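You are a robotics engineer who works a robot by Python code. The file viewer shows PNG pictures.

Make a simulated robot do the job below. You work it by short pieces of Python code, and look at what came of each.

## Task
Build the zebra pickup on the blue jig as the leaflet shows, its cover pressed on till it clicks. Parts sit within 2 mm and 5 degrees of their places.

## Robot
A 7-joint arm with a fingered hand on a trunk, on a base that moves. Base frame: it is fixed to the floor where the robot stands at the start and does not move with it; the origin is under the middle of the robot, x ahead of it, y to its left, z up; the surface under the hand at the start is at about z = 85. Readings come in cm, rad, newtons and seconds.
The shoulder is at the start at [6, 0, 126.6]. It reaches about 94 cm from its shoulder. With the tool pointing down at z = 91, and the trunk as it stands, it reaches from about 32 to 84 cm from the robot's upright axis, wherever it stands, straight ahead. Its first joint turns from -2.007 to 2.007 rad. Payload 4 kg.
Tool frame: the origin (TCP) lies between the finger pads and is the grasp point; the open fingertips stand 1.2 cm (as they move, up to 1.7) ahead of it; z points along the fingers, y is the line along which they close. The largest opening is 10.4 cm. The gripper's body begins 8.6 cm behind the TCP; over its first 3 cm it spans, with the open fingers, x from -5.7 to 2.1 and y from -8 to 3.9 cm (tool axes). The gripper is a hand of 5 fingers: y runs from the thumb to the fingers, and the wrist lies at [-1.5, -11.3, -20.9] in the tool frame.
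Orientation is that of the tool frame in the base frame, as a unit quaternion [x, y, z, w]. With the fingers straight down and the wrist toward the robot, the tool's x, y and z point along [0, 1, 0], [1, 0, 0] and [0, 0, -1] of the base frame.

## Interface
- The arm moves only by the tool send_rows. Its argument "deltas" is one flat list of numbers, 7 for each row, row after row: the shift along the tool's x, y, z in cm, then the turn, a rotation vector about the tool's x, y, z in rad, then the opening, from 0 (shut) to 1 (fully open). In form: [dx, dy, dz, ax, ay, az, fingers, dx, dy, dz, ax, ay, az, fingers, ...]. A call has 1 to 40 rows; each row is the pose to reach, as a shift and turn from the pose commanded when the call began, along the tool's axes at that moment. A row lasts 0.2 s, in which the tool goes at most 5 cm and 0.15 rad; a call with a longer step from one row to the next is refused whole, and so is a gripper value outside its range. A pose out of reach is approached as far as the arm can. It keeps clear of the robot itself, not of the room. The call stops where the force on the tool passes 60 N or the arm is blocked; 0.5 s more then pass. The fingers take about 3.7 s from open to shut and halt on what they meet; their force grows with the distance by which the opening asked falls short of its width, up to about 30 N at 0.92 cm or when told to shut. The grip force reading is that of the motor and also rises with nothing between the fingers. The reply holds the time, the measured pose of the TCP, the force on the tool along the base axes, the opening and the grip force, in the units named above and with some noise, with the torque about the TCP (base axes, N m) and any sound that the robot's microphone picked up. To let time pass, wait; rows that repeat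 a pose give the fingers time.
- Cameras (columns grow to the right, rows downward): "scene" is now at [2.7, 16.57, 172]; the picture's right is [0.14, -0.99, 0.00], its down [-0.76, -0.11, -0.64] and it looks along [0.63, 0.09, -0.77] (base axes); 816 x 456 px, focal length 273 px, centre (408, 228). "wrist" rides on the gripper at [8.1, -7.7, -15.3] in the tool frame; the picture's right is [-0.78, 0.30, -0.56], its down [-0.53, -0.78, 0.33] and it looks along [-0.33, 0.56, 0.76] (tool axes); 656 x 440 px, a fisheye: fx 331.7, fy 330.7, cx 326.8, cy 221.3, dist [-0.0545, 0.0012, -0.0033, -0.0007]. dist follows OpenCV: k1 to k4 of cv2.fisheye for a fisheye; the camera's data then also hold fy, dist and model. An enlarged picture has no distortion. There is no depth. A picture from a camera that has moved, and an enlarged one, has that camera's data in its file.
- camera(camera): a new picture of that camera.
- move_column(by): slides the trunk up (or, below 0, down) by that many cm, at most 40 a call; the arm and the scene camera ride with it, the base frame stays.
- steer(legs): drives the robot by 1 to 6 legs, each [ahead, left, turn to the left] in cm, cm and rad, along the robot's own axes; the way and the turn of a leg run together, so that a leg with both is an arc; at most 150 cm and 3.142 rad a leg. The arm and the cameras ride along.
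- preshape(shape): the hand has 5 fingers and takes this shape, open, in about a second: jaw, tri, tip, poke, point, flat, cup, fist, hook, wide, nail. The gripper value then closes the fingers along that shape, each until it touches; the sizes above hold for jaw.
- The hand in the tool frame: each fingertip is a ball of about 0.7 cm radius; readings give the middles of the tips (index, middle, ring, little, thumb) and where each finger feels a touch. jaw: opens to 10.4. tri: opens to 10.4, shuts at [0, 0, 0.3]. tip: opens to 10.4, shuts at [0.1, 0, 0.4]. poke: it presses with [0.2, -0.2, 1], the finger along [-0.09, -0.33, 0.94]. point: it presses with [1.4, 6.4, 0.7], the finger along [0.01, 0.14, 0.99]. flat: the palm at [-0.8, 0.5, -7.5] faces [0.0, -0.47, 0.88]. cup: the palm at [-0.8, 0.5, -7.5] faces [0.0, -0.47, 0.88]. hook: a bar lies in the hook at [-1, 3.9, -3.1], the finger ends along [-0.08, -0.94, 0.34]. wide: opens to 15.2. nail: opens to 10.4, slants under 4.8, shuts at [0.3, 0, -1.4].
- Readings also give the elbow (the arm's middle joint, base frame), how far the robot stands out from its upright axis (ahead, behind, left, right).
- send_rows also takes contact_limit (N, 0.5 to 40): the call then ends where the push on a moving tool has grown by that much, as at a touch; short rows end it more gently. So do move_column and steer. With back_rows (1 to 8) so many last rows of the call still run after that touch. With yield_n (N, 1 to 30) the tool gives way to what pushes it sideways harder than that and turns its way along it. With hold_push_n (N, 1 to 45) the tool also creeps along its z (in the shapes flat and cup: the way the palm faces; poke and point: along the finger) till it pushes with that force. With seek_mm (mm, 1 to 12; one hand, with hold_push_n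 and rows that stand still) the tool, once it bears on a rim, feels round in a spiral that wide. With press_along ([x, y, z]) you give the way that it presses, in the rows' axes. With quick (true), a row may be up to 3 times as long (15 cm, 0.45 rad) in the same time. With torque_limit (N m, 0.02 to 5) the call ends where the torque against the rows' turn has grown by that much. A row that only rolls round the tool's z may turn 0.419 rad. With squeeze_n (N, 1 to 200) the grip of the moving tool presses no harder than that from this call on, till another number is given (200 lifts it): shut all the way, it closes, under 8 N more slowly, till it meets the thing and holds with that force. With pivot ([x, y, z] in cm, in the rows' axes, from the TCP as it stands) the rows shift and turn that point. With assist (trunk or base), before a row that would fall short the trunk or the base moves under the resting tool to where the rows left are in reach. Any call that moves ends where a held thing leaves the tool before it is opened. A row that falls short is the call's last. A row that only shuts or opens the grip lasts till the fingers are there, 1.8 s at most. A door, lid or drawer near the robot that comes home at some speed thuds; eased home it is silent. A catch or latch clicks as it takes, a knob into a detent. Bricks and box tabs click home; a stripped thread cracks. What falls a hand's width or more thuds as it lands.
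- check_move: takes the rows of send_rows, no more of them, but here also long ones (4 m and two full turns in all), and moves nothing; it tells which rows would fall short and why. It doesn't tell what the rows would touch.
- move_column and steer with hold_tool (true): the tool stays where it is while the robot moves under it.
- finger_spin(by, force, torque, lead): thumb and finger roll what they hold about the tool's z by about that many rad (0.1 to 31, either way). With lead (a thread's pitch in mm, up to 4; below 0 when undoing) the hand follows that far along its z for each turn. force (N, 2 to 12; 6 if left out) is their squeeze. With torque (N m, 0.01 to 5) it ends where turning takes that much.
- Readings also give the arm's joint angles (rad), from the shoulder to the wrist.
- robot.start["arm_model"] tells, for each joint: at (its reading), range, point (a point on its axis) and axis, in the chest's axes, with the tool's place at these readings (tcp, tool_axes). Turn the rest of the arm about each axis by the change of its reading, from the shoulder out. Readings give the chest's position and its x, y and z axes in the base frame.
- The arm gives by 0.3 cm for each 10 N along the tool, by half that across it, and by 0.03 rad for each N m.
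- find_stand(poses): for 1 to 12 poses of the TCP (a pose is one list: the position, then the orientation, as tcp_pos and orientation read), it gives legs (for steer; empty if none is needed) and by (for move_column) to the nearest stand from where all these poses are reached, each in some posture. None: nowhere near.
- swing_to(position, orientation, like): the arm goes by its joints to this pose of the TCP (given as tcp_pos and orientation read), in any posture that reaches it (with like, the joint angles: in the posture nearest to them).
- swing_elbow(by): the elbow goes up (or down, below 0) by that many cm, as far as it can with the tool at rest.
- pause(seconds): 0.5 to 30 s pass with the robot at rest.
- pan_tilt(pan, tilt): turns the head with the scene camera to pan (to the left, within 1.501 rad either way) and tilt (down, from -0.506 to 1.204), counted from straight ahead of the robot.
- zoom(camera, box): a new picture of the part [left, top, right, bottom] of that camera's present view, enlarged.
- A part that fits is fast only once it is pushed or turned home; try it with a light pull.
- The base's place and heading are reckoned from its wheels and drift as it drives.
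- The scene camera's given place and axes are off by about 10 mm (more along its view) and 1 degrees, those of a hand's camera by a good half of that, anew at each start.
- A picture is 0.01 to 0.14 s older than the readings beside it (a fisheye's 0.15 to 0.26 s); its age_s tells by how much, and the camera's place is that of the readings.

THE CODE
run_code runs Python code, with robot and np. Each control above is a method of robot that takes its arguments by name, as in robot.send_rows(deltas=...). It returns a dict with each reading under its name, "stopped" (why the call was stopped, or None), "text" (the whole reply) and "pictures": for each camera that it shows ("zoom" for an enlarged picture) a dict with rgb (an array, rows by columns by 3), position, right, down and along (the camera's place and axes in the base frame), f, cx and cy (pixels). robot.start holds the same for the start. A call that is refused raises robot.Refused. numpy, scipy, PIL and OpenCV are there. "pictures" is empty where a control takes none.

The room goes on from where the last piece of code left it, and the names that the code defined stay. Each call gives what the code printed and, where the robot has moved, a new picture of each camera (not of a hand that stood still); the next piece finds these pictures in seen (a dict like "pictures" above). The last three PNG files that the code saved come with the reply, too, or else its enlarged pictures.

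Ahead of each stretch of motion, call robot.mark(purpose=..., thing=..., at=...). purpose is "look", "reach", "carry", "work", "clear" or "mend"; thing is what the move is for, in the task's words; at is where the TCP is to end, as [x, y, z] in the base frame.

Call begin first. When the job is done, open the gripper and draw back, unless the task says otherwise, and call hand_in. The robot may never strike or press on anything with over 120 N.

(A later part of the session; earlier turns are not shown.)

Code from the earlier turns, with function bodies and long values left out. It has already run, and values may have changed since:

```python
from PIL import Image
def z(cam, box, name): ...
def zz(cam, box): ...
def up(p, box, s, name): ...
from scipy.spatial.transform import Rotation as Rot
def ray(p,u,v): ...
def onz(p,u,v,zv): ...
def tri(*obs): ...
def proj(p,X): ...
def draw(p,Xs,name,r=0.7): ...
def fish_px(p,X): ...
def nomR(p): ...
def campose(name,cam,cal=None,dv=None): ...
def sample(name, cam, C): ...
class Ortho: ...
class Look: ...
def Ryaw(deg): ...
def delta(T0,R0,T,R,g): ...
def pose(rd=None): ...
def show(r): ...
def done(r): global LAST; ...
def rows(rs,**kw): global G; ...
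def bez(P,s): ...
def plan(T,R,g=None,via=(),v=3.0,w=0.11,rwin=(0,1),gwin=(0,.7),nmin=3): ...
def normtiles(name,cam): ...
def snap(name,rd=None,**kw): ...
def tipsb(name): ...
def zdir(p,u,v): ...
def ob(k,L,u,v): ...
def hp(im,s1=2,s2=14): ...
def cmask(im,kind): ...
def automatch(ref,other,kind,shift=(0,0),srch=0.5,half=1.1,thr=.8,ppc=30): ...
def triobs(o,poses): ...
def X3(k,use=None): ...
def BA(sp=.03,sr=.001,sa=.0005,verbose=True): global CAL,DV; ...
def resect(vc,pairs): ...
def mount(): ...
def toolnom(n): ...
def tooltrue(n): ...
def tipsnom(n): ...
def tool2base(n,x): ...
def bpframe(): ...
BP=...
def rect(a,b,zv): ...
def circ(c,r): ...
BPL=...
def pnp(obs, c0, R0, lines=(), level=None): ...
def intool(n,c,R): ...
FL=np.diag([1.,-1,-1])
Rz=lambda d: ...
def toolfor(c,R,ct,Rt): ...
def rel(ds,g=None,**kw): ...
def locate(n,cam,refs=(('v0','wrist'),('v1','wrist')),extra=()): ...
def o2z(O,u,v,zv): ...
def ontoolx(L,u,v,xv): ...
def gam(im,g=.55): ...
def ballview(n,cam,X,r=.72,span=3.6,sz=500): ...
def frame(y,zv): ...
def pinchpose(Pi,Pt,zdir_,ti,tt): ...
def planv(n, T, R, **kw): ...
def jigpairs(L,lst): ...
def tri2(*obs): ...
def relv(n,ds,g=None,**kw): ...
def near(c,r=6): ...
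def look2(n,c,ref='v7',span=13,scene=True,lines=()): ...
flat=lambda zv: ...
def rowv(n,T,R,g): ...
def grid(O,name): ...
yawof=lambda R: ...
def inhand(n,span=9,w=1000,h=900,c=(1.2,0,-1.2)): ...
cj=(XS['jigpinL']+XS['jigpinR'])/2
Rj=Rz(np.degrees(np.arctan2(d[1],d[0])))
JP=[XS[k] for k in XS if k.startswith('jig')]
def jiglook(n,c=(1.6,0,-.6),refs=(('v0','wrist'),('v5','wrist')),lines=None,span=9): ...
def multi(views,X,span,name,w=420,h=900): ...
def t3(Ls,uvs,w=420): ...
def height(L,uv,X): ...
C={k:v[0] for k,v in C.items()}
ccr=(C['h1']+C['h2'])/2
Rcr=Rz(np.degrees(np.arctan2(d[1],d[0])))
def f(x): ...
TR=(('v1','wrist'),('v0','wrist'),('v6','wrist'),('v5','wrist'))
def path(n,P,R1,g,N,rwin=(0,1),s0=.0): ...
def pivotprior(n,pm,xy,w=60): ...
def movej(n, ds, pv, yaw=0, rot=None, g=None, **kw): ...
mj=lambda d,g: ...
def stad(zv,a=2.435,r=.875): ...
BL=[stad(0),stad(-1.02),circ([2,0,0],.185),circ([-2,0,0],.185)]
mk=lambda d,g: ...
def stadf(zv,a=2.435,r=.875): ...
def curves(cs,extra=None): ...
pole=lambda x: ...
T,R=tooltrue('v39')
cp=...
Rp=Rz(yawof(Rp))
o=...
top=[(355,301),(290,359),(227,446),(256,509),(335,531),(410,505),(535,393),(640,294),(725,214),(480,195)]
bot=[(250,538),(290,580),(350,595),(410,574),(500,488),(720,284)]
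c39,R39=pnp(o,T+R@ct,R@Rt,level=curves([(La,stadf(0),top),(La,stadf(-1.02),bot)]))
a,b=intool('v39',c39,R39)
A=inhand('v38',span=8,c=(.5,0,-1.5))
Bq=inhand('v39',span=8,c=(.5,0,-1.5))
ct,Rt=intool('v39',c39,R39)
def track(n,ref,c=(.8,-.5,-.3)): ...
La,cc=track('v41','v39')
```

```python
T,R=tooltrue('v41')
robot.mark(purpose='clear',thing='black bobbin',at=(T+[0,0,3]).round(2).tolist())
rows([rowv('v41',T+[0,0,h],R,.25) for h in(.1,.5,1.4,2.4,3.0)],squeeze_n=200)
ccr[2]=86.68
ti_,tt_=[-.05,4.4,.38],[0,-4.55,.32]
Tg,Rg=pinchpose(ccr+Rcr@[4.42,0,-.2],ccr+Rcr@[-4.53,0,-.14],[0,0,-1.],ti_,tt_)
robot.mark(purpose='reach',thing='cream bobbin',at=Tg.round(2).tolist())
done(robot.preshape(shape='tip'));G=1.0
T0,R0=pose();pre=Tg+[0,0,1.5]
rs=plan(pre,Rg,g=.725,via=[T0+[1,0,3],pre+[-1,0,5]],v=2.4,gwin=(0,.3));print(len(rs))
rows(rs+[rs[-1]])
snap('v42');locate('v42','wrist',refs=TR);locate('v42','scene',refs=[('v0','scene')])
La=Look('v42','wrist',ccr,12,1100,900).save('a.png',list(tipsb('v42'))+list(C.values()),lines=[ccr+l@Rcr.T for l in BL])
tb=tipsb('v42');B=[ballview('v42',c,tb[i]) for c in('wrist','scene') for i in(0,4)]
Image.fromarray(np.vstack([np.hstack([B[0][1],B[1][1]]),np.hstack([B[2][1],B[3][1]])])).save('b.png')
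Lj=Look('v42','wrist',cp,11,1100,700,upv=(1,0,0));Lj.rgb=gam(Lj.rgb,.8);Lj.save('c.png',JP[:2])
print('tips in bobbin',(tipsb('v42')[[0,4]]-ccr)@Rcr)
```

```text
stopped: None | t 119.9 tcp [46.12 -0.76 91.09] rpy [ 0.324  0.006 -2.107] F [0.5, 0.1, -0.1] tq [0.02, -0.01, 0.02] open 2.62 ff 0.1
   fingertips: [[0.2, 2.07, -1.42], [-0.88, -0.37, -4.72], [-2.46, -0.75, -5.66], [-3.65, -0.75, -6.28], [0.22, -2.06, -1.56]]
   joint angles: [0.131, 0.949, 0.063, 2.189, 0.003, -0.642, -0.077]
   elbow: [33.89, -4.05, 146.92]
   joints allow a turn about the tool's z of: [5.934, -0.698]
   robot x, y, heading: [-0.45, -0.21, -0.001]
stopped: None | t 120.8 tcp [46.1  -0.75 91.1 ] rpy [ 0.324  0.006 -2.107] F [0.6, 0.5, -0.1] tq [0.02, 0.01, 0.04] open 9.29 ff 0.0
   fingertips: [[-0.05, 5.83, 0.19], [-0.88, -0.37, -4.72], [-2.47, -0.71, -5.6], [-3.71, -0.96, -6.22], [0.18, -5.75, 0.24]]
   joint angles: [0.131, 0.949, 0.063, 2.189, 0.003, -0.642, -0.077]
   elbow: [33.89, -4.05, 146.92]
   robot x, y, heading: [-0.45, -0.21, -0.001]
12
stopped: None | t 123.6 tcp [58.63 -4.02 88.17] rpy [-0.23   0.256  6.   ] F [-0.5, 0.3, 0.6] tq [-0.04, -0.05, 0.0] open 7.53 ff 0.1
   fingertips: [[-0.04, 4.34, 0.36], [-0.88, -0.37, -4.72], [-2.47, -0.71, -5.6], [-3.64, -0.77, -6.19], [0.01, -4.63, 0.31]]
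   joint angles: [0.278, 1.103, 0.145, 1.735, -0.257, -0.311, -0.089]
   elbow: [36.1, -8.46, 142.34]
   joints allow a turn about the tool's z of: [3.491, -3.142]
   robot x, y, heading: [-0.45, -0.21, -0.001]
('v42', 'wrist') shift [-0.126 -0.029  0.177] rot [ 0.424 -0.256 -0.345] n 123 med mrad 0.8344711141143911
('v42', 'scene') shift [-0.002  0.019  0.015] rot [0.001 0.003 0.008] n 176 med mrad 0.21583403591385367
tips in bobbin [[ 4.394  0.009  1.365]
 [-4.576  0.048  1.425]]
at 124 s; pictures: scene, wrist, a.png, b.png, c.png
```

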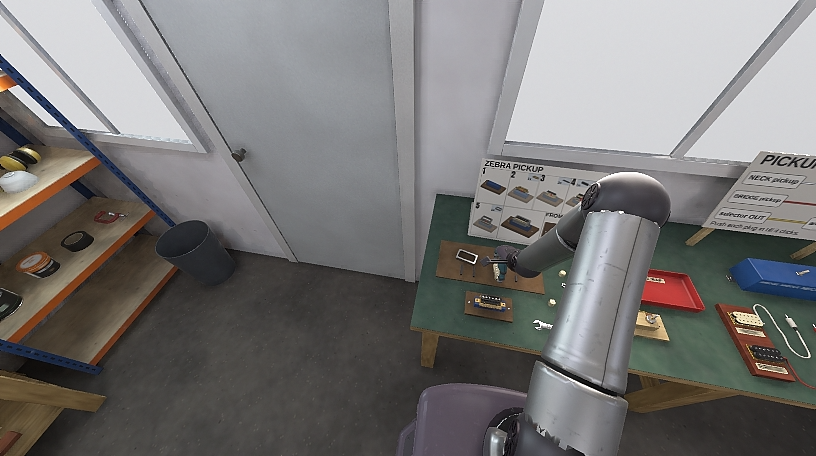

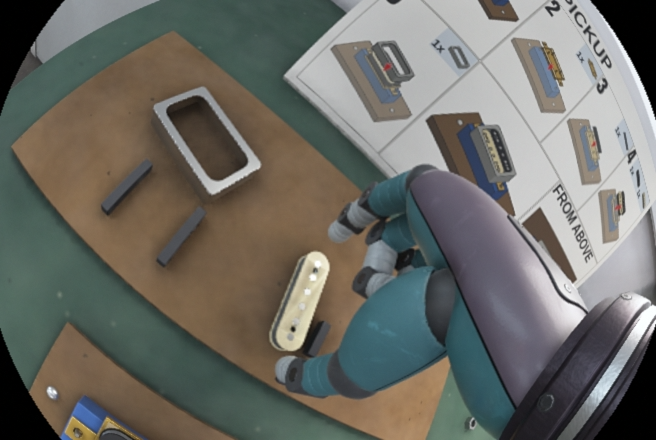

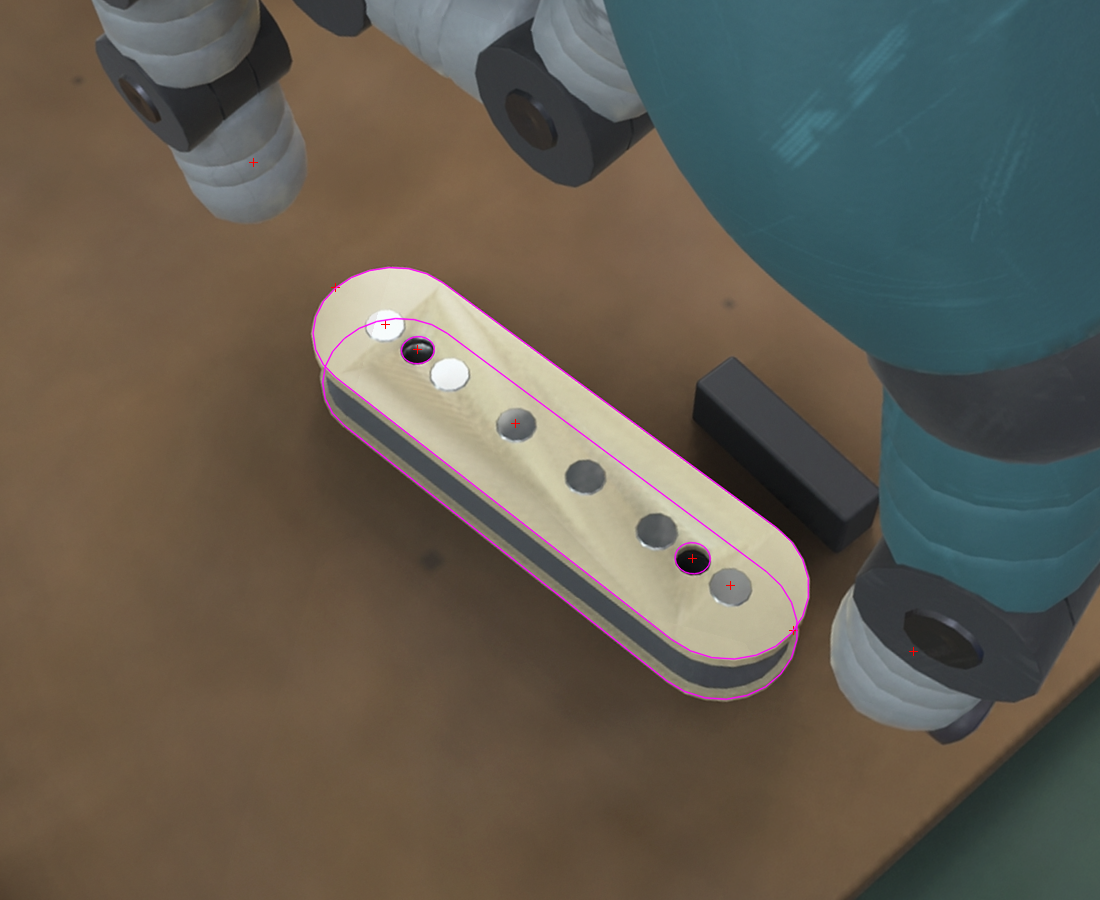

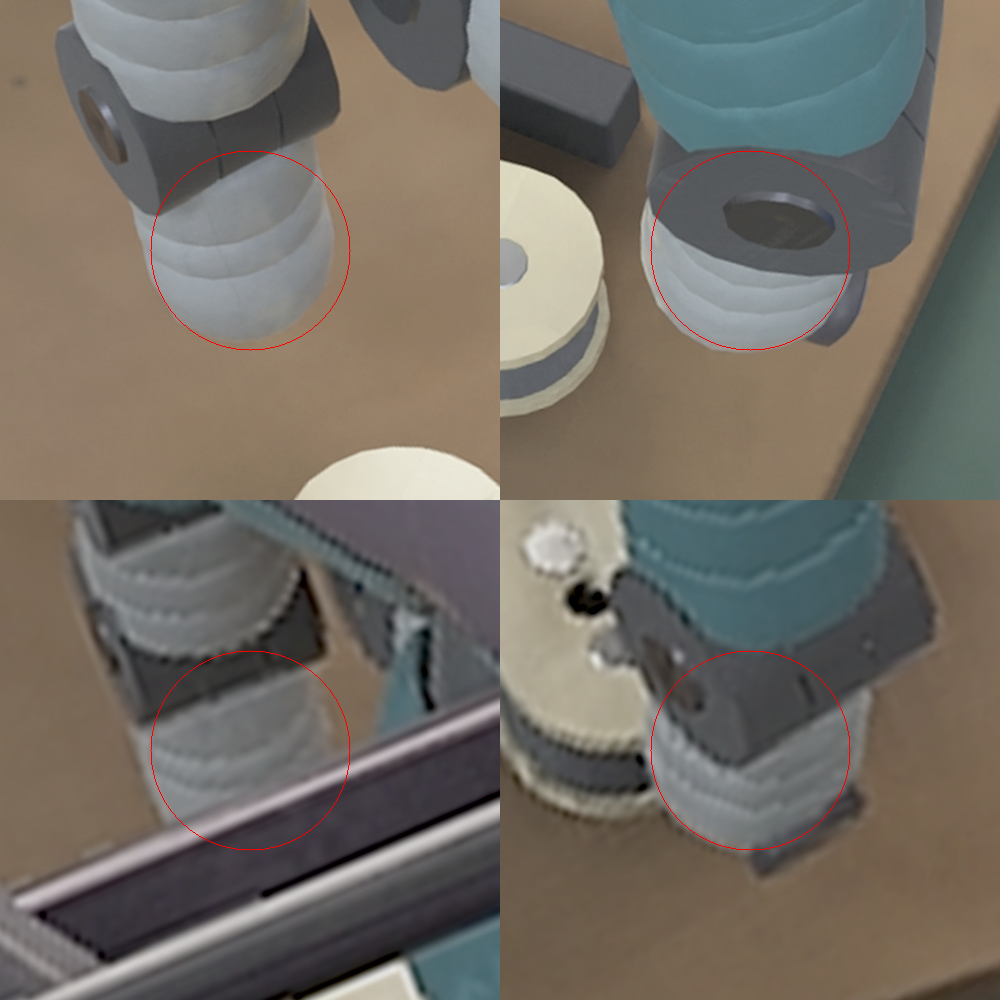

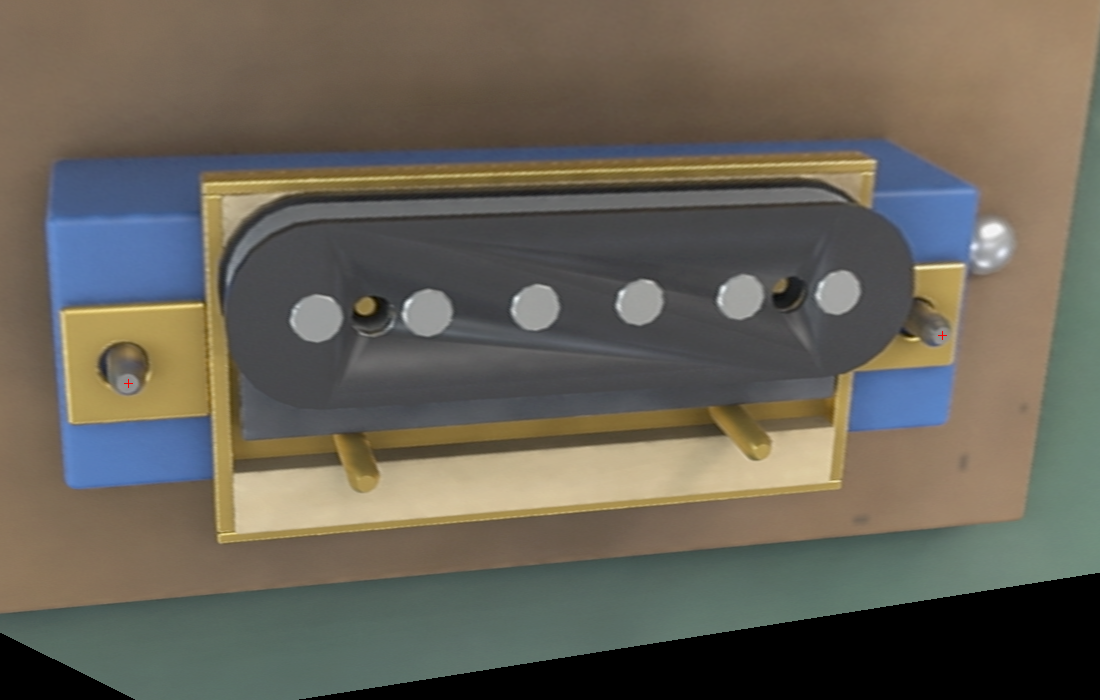

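```python
robot.mark(purpose='reach',thing='cream bobbin',at=[58.64,-4.08,86.6])
d=Rcr@np.array([0.05,-0.06,0])
r=relv('v42',[d+[0,0,-0.6],d+[0,0,-1.1],d+[0,0,-1.4],d+[0,0,-1.4]],contact_limit=3)
La,B=look2('v43',ccr,ref='v42',scene=True,lines=[ccr+l@Rcr.T for l in BL])
print((tipsb('v43')-ccr)@Rcr)
```

```text
stopped: None | t 124.6 tcp [58.66 -4.28 86.83] rpy [-0.315  0.179  6.   ] F [0.3, 0.7, -0.2] tq [-0.01, 0.04, -0.01] open 7.53 ff 0.0
   fingertips: [[-0.04, 4.34, 0.36], [-0.88, -0.37, -4.72], [-2.47, -0.71, -5.6], [-3.64, -0.77, -6.19], [0.01, -4.63, 0.31]]
   joint angles: [0.278, 1.141, 0.14, 1.709, -0.26, -0.326, -0.093]
   elbow: [36.58, -8.97, 141.04]
   joints allow a turn about the tool's z of: [3.491, -3.142]
   robot x, y, heading: [-0.45, -0.21, -0.001]
('v43', 'wrist') shift [-0.053  0.091  0.032] rot [-0.036  0.001 -0.061] n 86 med mrad 0.5046461163860679
('v43', 'scene') shift [0.023 0.033 0.013] rot [-0.002  0.012  0.003] n 184 med mrad 0.19170522820156866
[[ 4.482 -0.098 -0.102]
 [-0.197 -0.942  5.007]
 [-0.518 -2.527  5.901]
 [-0.564 -3.693  6.5  ]
 [-4.488 -0.132 -0.011]]
at 125 s; pictures: scene, wrist, a.png, b.png
```

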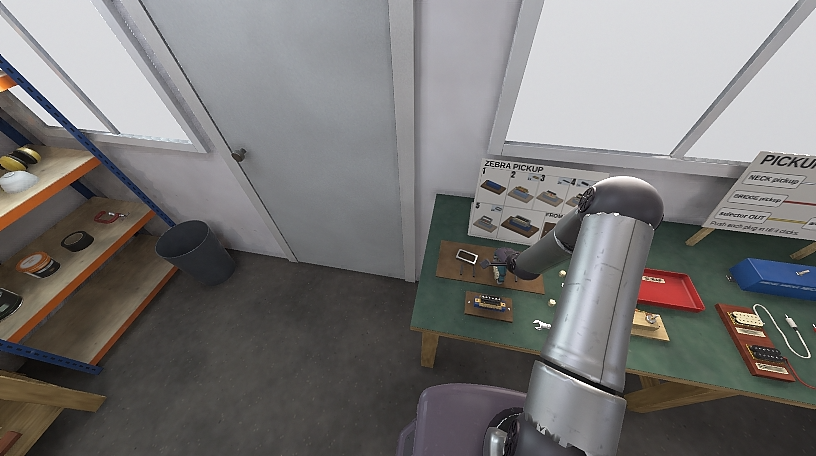

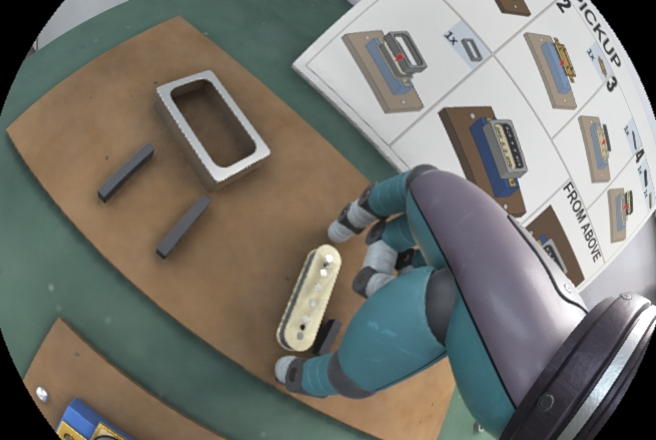

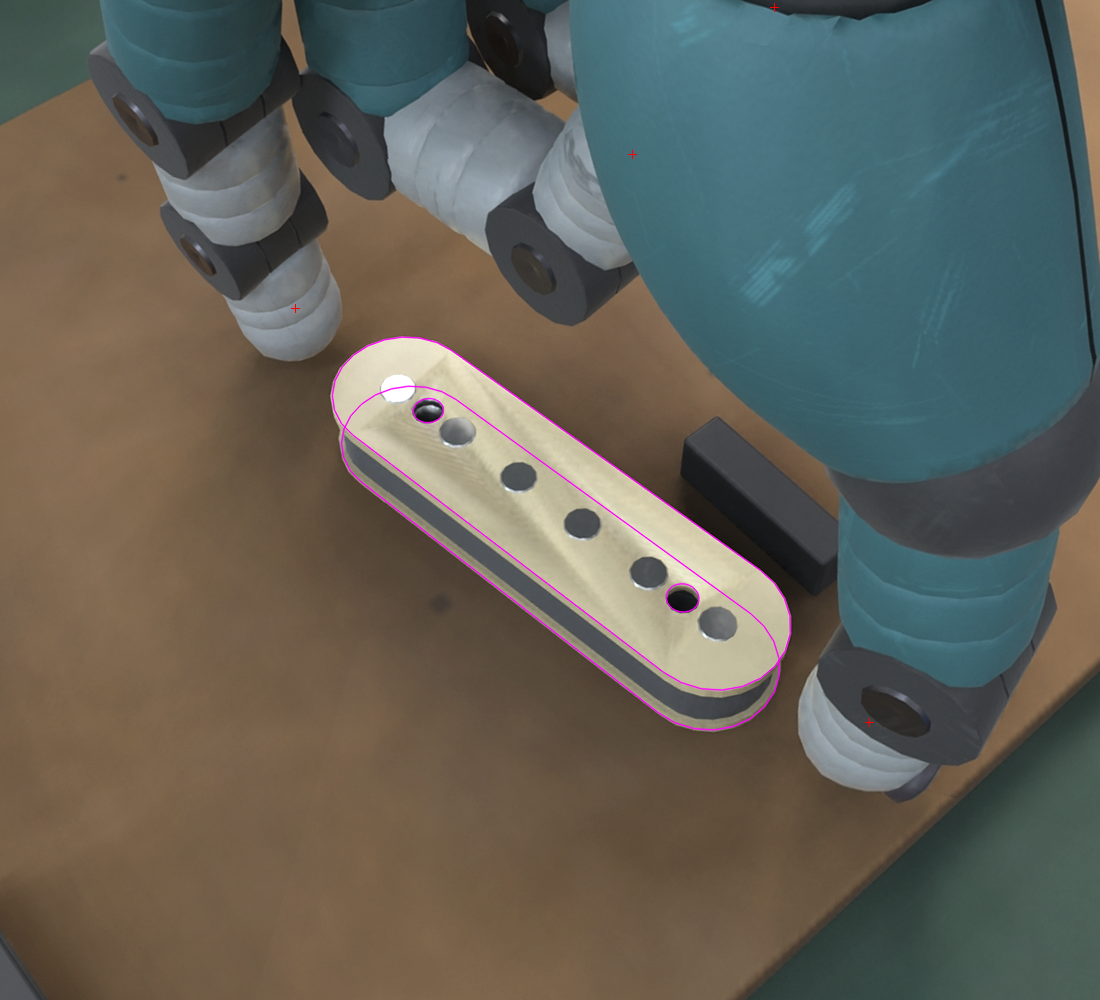

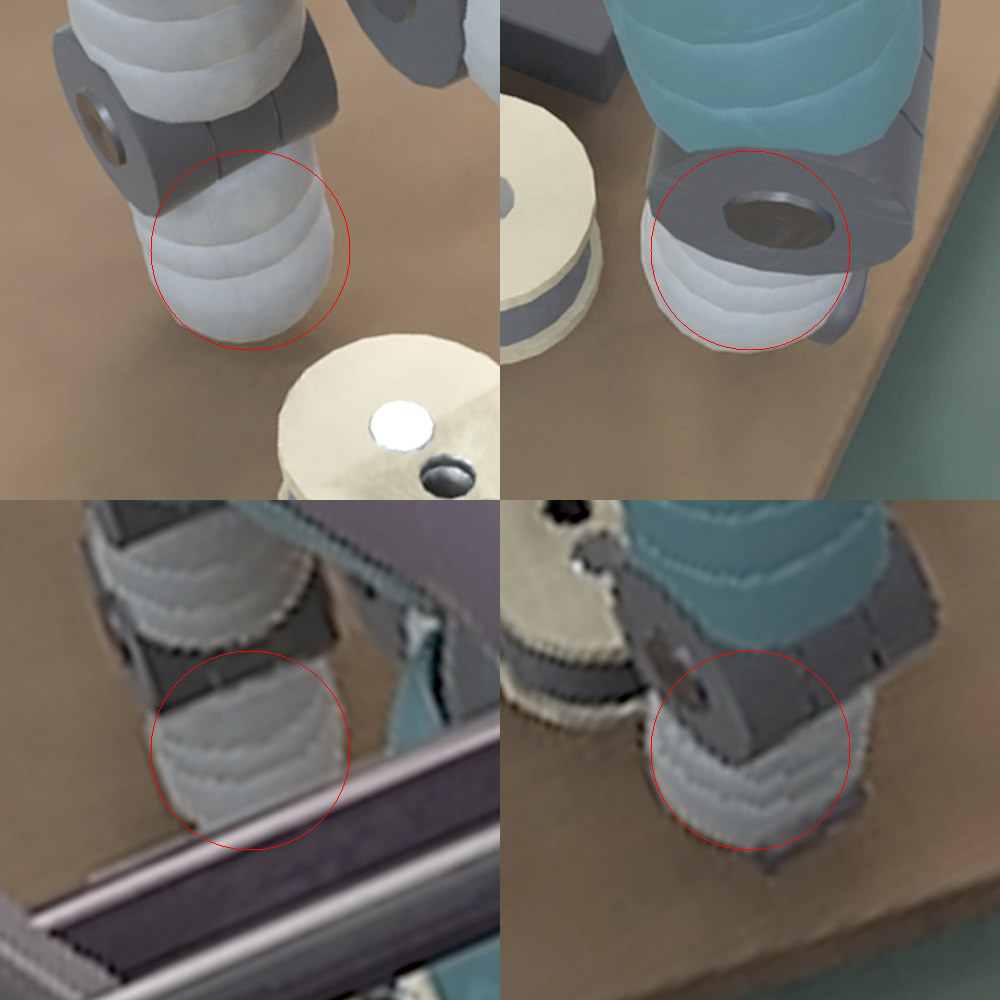

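```python
d=Rcr@np.array([-0.04,0.08,0])+[0,0,-0.11]
R=tooltrue('v43')[1];dd=list(R.T@d)
r=rows([dd+[0,0,0,G],dd+[0,0,0,0.0],dd+[0,0,0,0.0]],squeeze_n=5)
La,B=look2('v44',ccr,ref='v42',scene=False,lines=[ccr+l@Rcr.T for l in BL])
print((tipsb('v44')-ccr)@Rcr)
```

```text
stopped: None | t 126.4 tcp [58.56 -4.13 86.8 ] rpy [-0.315  0.179  6.   ] F [0.4, 0.3, 0.9] tq [0.0, -0.01, -0.03] open 6.23 ff 4.9
   mean force: [0.25, 0.1, 1.13]
   fingertips: [[0.05, 3.91, 0.37], [-0.89, -0.29, -5.41], [-2.35, -0.69, -6.22], [-3.59, -0.72, -6.72], [0.0, -3.83, 0.35]]
   touch: [[0.14, 3.61, 0.46], -, -, -, [0.06, -3.2, 0.39]]
   joint angles: [0.278, 1.141, 0.14, 1.712, -0.26, -0.33, -0.093]
   elbow: [36.58, -8.97, 141.04]
   joints allow a turn about the tool's z of: [3.491, -3.142]
   robot x, y, heading: [-0.45, -0.21, -0.001]
('v44', 'wrist') shift [-0.086 -0.024 -0.055] rot [-0.007 -0.151  0.055] n 86 med mrad 0.4168798322520445
[[ 4.038 -0.103 -0.324]
 [-0.139 -1.033  5.474]
 [-0.524 -2.49   6.296]
 [-0.542 -3.726  6.806]
 [-3.701 -0.221 -0.285]]
at 126 s; pictures: scene, wrist, a.png, b.png
```

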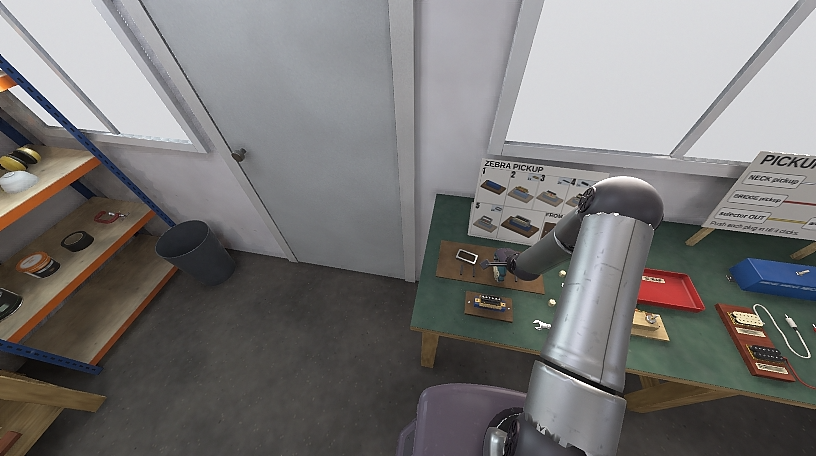

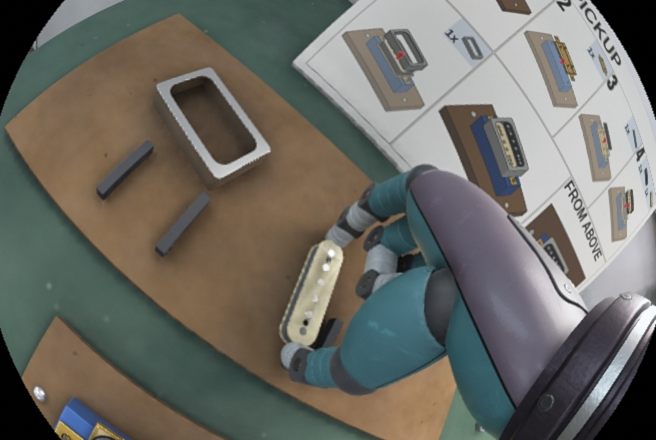

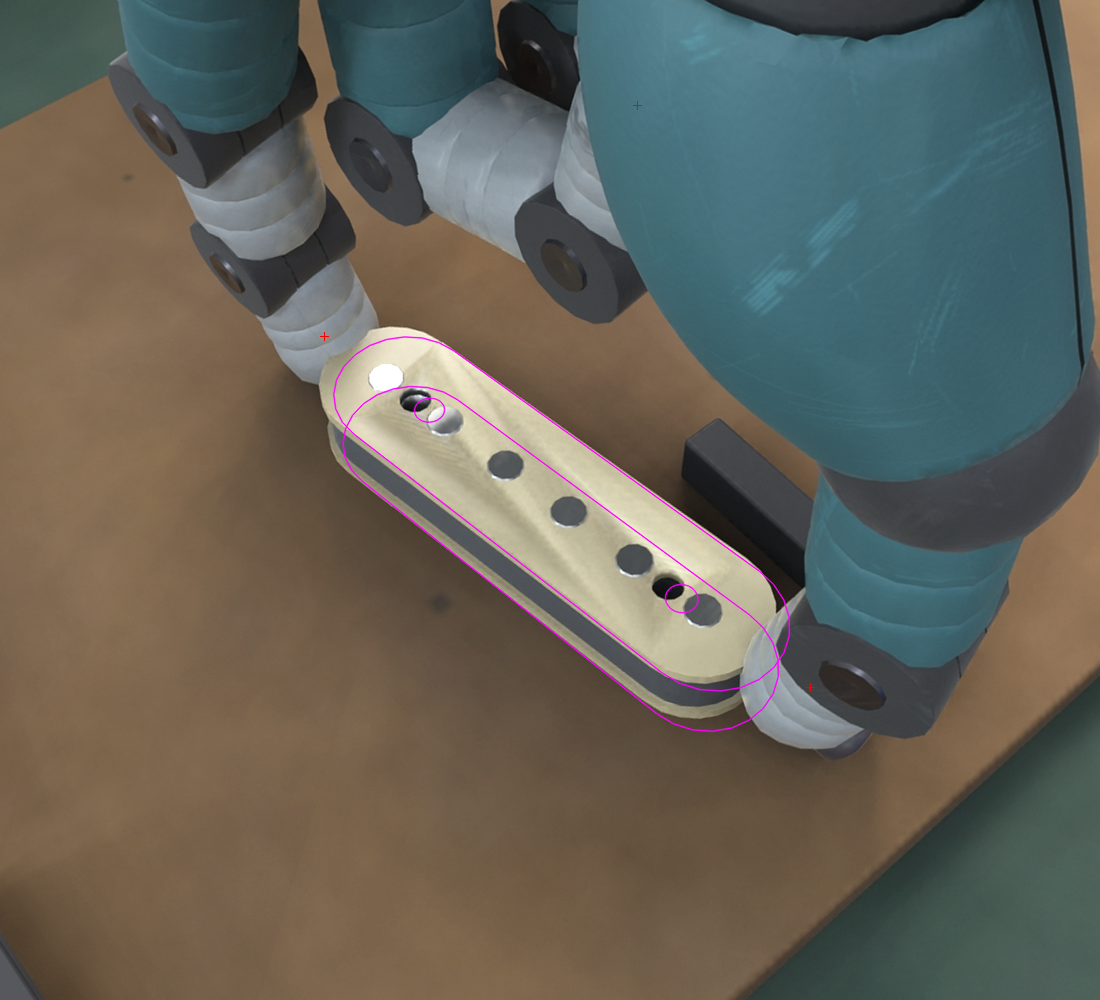

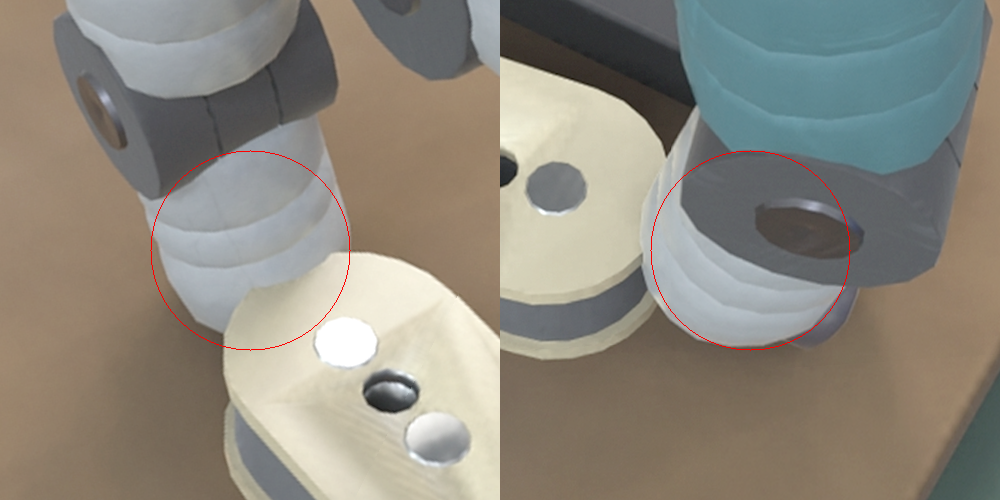

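```python
uv=[(386,377),(445,421),(505.5,465),(568,511.5),(634,560),(702,610)]
cc,RR=pnp([(La,pole(x),u) for x,u in zip((2.5,1.5,.5,-.5,-1.5,-2.5),uv)],ccr,Rcr,level=flat(86.68))
print(cc,np.degrees(Rot.from_matrix(RR).as_rotvec()),(tipsb('v44')[[0,4]]-cc)@RR)
ct,Rt=intool('v44',cc,RR);print(ct,Rt)
tgt=cp+Rp@[0,0.885,1.03]
Tt,Rtt=toolfor(tgt+[0,0,1.6],Rp,ct,Rt);print(Tt,yawof(Rtt),tooltrue('v44')[0])
T=tooltrue('v44')[0]
rs=path('v44',[T+[0,0,4],T+[0,0,7],Tt+[2.5,-1,3],Tt+[0,0,1.5],Tt],Rtt,0.0,20,rwin=(.18,.97),s0=.35)
T0,R0=tooltrue('v44')
for q in rs: print((T0+R0@np.array(q[:3])).round(2),np.degrees(q[5]).round(1))
print(robot.check_move(deltas=[float(x) for q in rs for x in q])['text'])
```

```text
pnp res [ 0.6  0.8 -0.2 -0.4 -0.2  0.1  0.2 -0.1 -0.3 -0.3 -0.   0.   0.4  0.3 -0. ] sd [0.022 0.02  0.042] [0.286 0.266 0.293]
[58.81  -3.996 86.692] [ 0.003 -0.061  5.936] [[ 3.82  -0.13  -0.34 ]
 [-3.92  -0.192 -0.293]]
[0.184 0.089 0.042] [[-0.002  1.    -0.008]
 [ 1.     0.002 -0.004]
 [-0.004 -0.008 -1.   ]]
[44.526 -0.926 91.672] 178.29934133183852 [58.741 -4.188 86.736]
max step 1.7903665491088494 0.12117047308254716
[58.74 -4.19 87.37] 0.0
[58.7  -4.18 88.14] 0.0
[58.57 -4.15 88.99] 0.0
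[58.25 -4.09 89.89] -0.1
[57.67 -3.97 90.76] -1.7
[56.77 -3.79 91.57] -5.1
[55.53 -3.54 92.27] -10.2
[54.01 -3.22 92.82] -16.8
[52.32 -2.85 93.2 ] -23.8
[50.59 -2.46 93.41] -30.7
[48.95 -2.09 93.46] -37.7
[47.53 -1.74 93.36] -44.6
[46.4  -1.46 93.16] -51.5
[45.58 -1.24 92.89] -58.5
[45.04 -1.09 92.59] -65.4
[44.74 -1.   92.29] -72.1
[44.59 -0.95 92.04] -77.2
[44.54 -0.93 91.84] -80.5
[44.53 -0.93 91.72] -82.1
[44.53 -0.93 91.67] -82.3
every row is in reach
fingertips at the last pose, as now bent (base frame): [[44.5, 3.2, 91.4], [45.2, -1.2, 97.2], [46.7, -1.5, 98.0], [47.9, -1.6, 98.5], [44.3, -4.5, 91.4]]
at 126 s; pictures: scene, wrist
```

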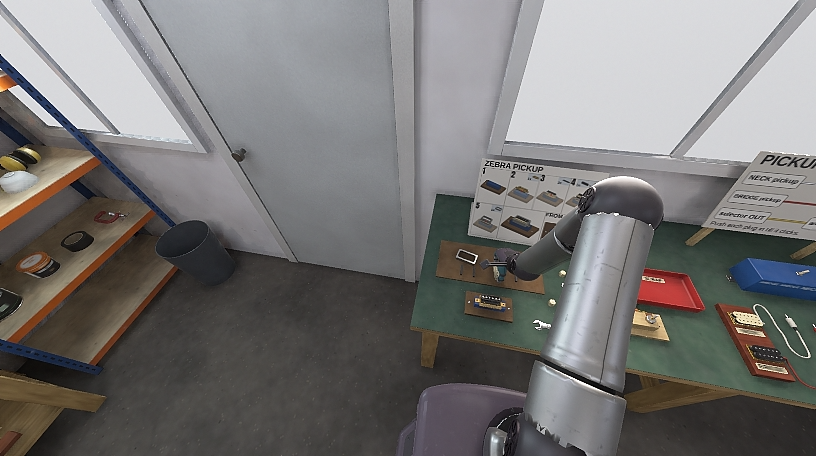

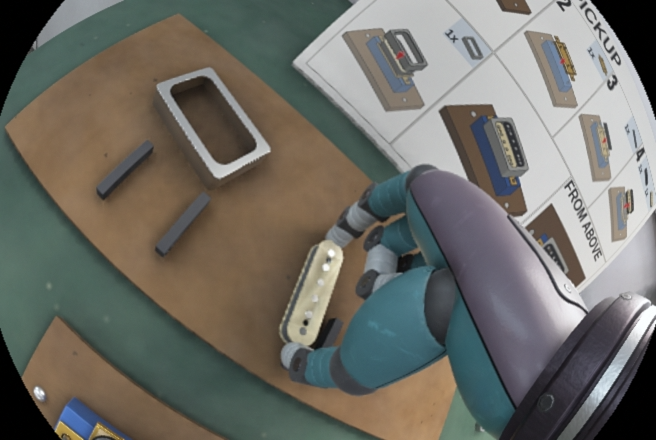

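```python
robot.mark(purpose='carry',thing='cream bobbin',at=[44.53,-0.93,90.07])
r=rows(rs+[rs[-1]])
n='v45'
snap(n);locate(n,'wrist',refs=(('v7','wrist'),('v21','wrist')));locate(n,'scene',refs=[('v0','scene')])
T,R=tooltrue(n);cc,RR=T+R@ct,R@Rt
print('in plate',(cc-cp)@Rp,np.degrees(Rot.from_matrix(Rp.T@RR).as_rotvec()))
ln=[cc+l@RR.T for l in BL]+[cp+l@Rp.T for l in BPL]
La=Look(n,'wrist',cp+[0,0,1],12,1100,1000).save('a.png',JP[:2],lines=ln)
Lb=Look(n,'scene',cp+[0,0,1],12,1100,900).save('b.png',JP[:2],lines=ln)
```

```text
stopped: None | t 130.8 tcp [44.44 -0.87 91.81] rpy [-0.225 -0.233 88.167] F [-0.2, 0.3, -0.5] tq [-0.02, 0.01, -0.01] open 6.24 ff 4.9
   fingertips: [[0.05, 3.91, 0.37], [-0.82, -0.25, -5.69], [-2.47, -0.56, -6.42], [-3.74, -0.64, -7.01], [0.0, -3.83, 0.35]]
   touch: [[0.04, 3.32, 0.4], -, -, -, [0.02, -3.22, 0.35]]
   joint angles: [1.157, 1.559, 1.148, 1.806, -0.984, 0.822, -1.262]
   elbow: [20.18, -31.97, 126.86]
   joints allow a turn about the tool's z of: [6.283, -2.443]
   robot x, y, heading: [-0.45, -0.21, -0.001]
('v45', 'wrist') shift [-0.102  0.035  0.125] rot [-0.165 -0.051 -0.039] n 242 med mrad 0.50940431747886
('v45', 'scene') shift [0.032 0.05  0.02 ] rot [-0.008  0.015 -0.002] n 168 med mrad 0.20839837242409542
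in plate [0.217 0.976 2.772] [ 0.007 -0.383 -0.219]
at 131 s; pictures: scene, wrist, a.png, b.png
```

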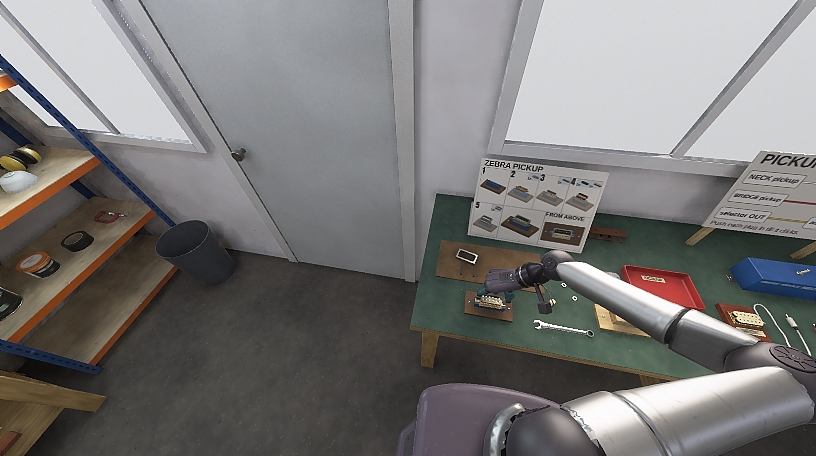

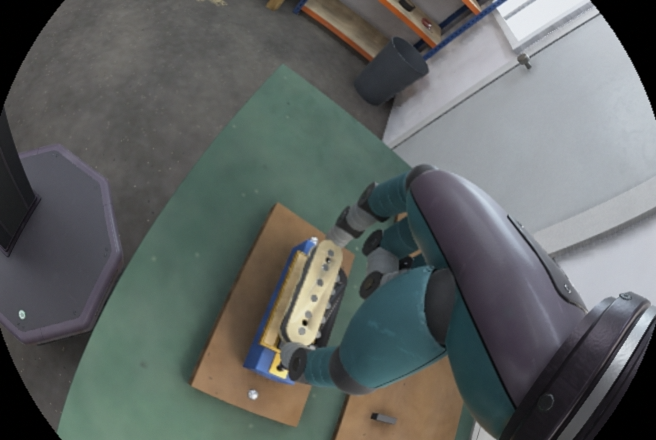

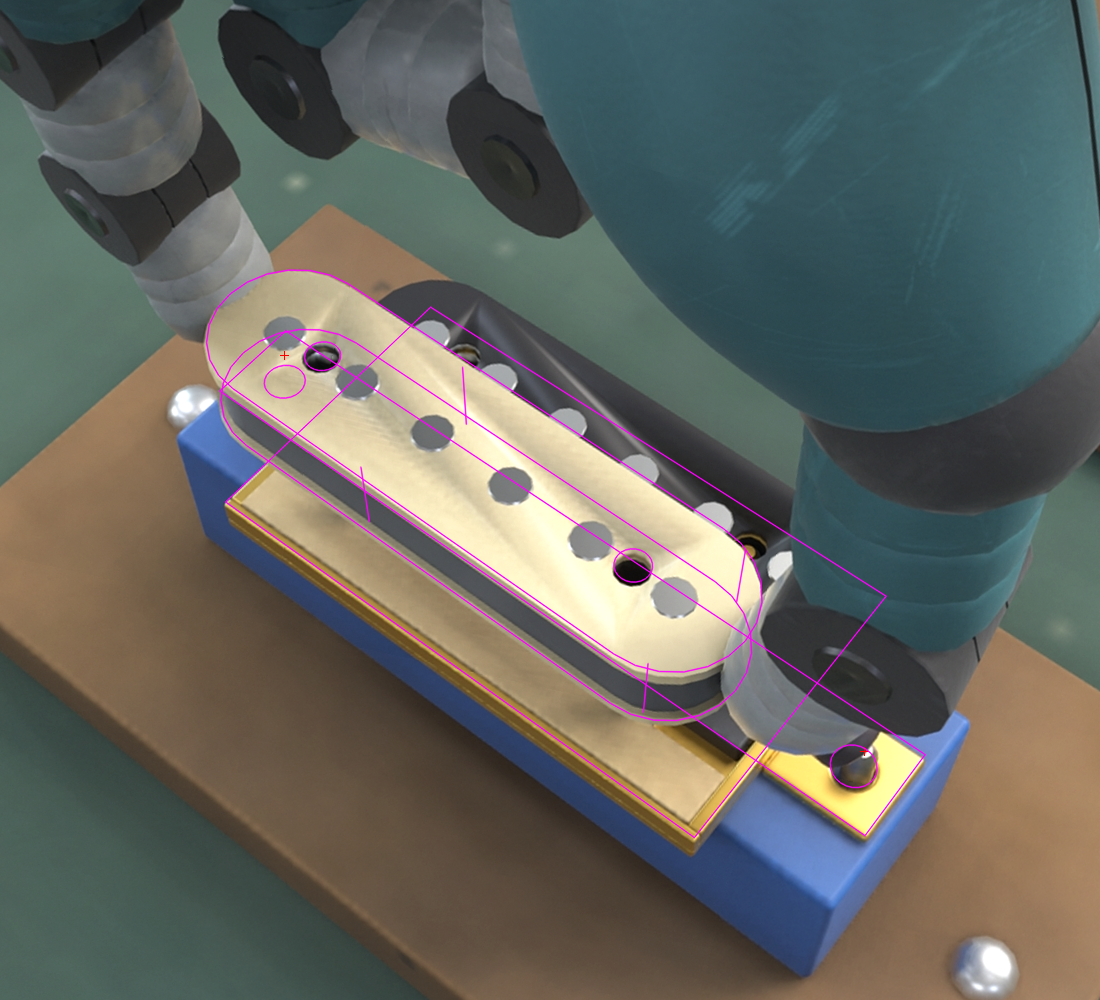

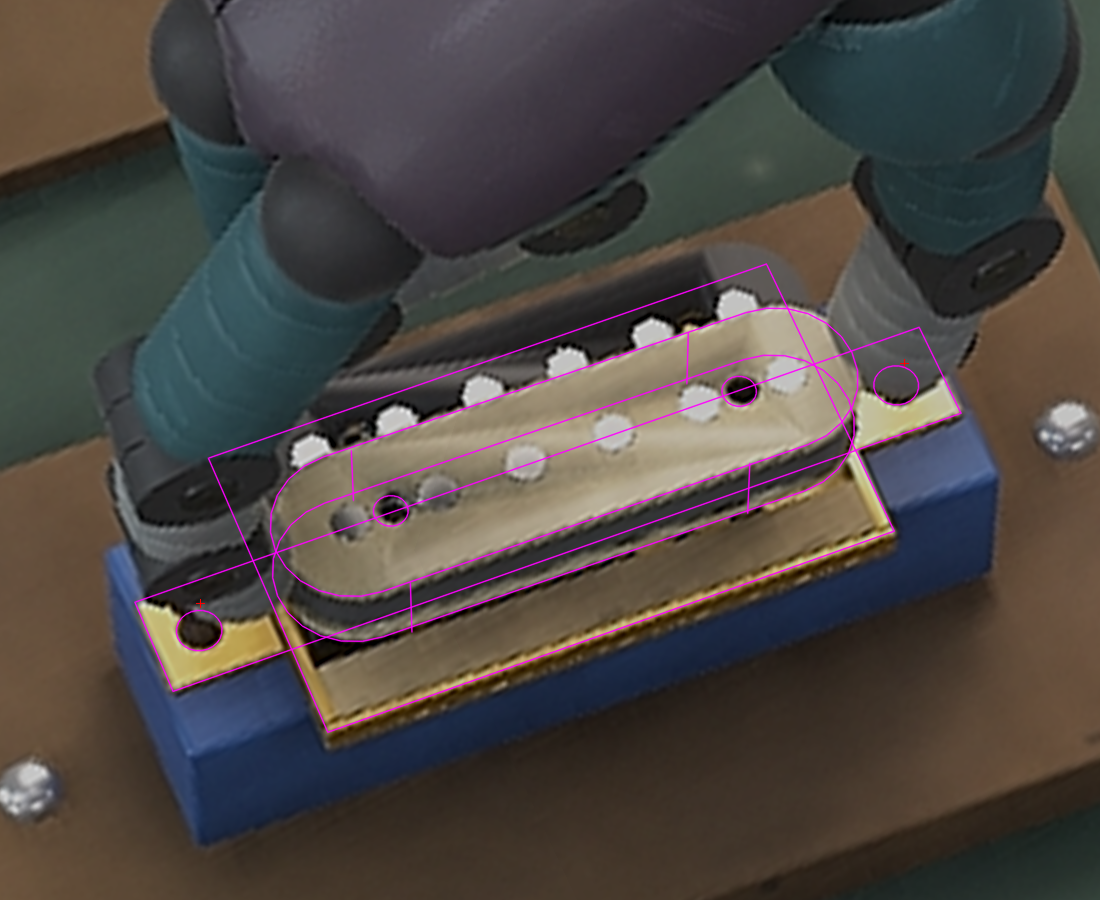

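```python
xs=(2.5,1.5,.5,-.5,-1.5,-2.5)
ua=[(284.5,333),(357,382),(432,433),(510,485.5),(590,540),(674,597)];ub=[(350,522),(438,492),(525,462),(613,433),(700,403),(786,374)]
c1,R1=pnp([(La,pole(x),u) for x,u in zip(xs,ua)]+[(Lb,pole(x),u) for x,u in zip(xs,ub)],cc,RR,level=lambda c,R:[(R[2,1]-RR[2,1])*300])
print('cream',(c1-cp)@Rp,np.degrees(Rot.from_matrix(Rp.T@R1).as_rotvec()))
ua=[(430,335),(497,379),(567,424),(638,471),(713,519),(788,568)];ub=[(310,453),(397,423),(483,393),(568,365),(653,336),(738,307)]
c2,R2=pnp([(La,pole(x),u) for x,u in zip(xs,ua)]+[(Lb,pole(x),u) for x,u in zip(xs,ub)],cp+Rp@[0,-.885,1.03],Rp,level=lambda c,R:[(R[2,1])*300])
print('black',(c2-cp)@Rp,np.degrees(Rot.from_matrix(Rp.T@R2).as_rotvec()))
```

```text
pnp res [ 1.3 -1.8  1.1 -1.7  1.  -1.9  0.7 -1.6  1.3 -1.4  1.  -1.5  0.6  2.   0.6  2.1  1.2  2.3  0.5  1.7  0.4  2.1  1.   1.7  0. ] sd [0.008 0.005 0.014] [0.452 0.287 0.262]
cream [0.181 1.022 2.818] [ 0.006 -0.372 -0.428]
pnp res [ 1.  -0.2  0.9 -0.6 -0.  -0.6  0.4 -1.1 -0.7 -1.   0.8 -0.1  1.7 -0.1  0.5  0.7 -0.1  1.5  0.1  0.5 -0.1  0.6 -0.6  0.7  0. ] sd [0.01  0.005 0.017] [0.544 0.287 0.324]
black [-0.057 -0.862  1.073] [ 0.001  0.139 -0.511]
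at 131 s; pictures: none, as the robot has not moved
```

```python
ct,Rt=intool('v45',c1,R1)
r=movej('v45',[[-.2,-.07,-.35],[-.21,-.08,-.6],[-.21,-.08,-.6]],c1,rot=[0,0.3,0.1],contact_limit=4)
n='v46'
snap(n);locate(n,'wrist',refs=(('v45','wrist'),));locate(n,'scene',refs=[('v0','scene')])
T,R=tooltrue(n);cc,RR=T+R@ct,R@Rt
print('in plate',(cc-cp)@Rp,np.degrees(Rot.from_matrix(Rp.T@RR).as_rotvec()))
ln=[cc+l@RR.T for l in BL]+[cp+l@Rp.T for l in BPL]
La=Look(n,'wrist',cp+[0,0,1],12,1100,1000).save('a.png',JP[:2],lines=ln)
Lb=Look(n,'scene',cp+[0,0,1],12,1100,900).save('b.png',JP[:2],lines=ln)
```

```text
stopped: None | t 131.6 tcp [44.43 -0.88 91.17] rpy [-0.46   0.107 88.052] F [-1.0, -0.2, -0.2] tq [-0.03, -0.01, 0.03] open 6.24 ff 5.1
   fingertips: [[0.05, 3.91, 0.37], [-0.82, -0.25, -5.69], [-2.47, -0.56, -6.42], [-3.74, -0.64, -7.01], [0.0, -3.83, 0.35]]
   touch: [[-0.01, 3.38, 0.42], -, -, -, [0.02, -3.17, 0.36]]
   joint angles: [1.152, 1.562, 1.136, 1.801, -0.993, 0.813, -1.262]
   elbow: [19.97, -32.18, 126.82]
   joints allow a turn about the tool's z of: [6.283, -2.443]
   robot x, y, heading: [-0.45, -0.21, -0.001]
('v46', 'wrist') shift [ 0.075 -0.093  0.149] rot [-0.09   0.052  0.029] n 192 med mrad 0.33272610174478784
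('v46', 'scene') shift [-0.006  0.024 -0.004] rot [-0.002 -0.008  0.015] n 172 med mrad 0.20665847461075684
in plate [-0.064  0.926  2.352] [ 0.036  0.11  -0.442]
at 132 s; pictures: scene, wrist, a.png, b.png
```

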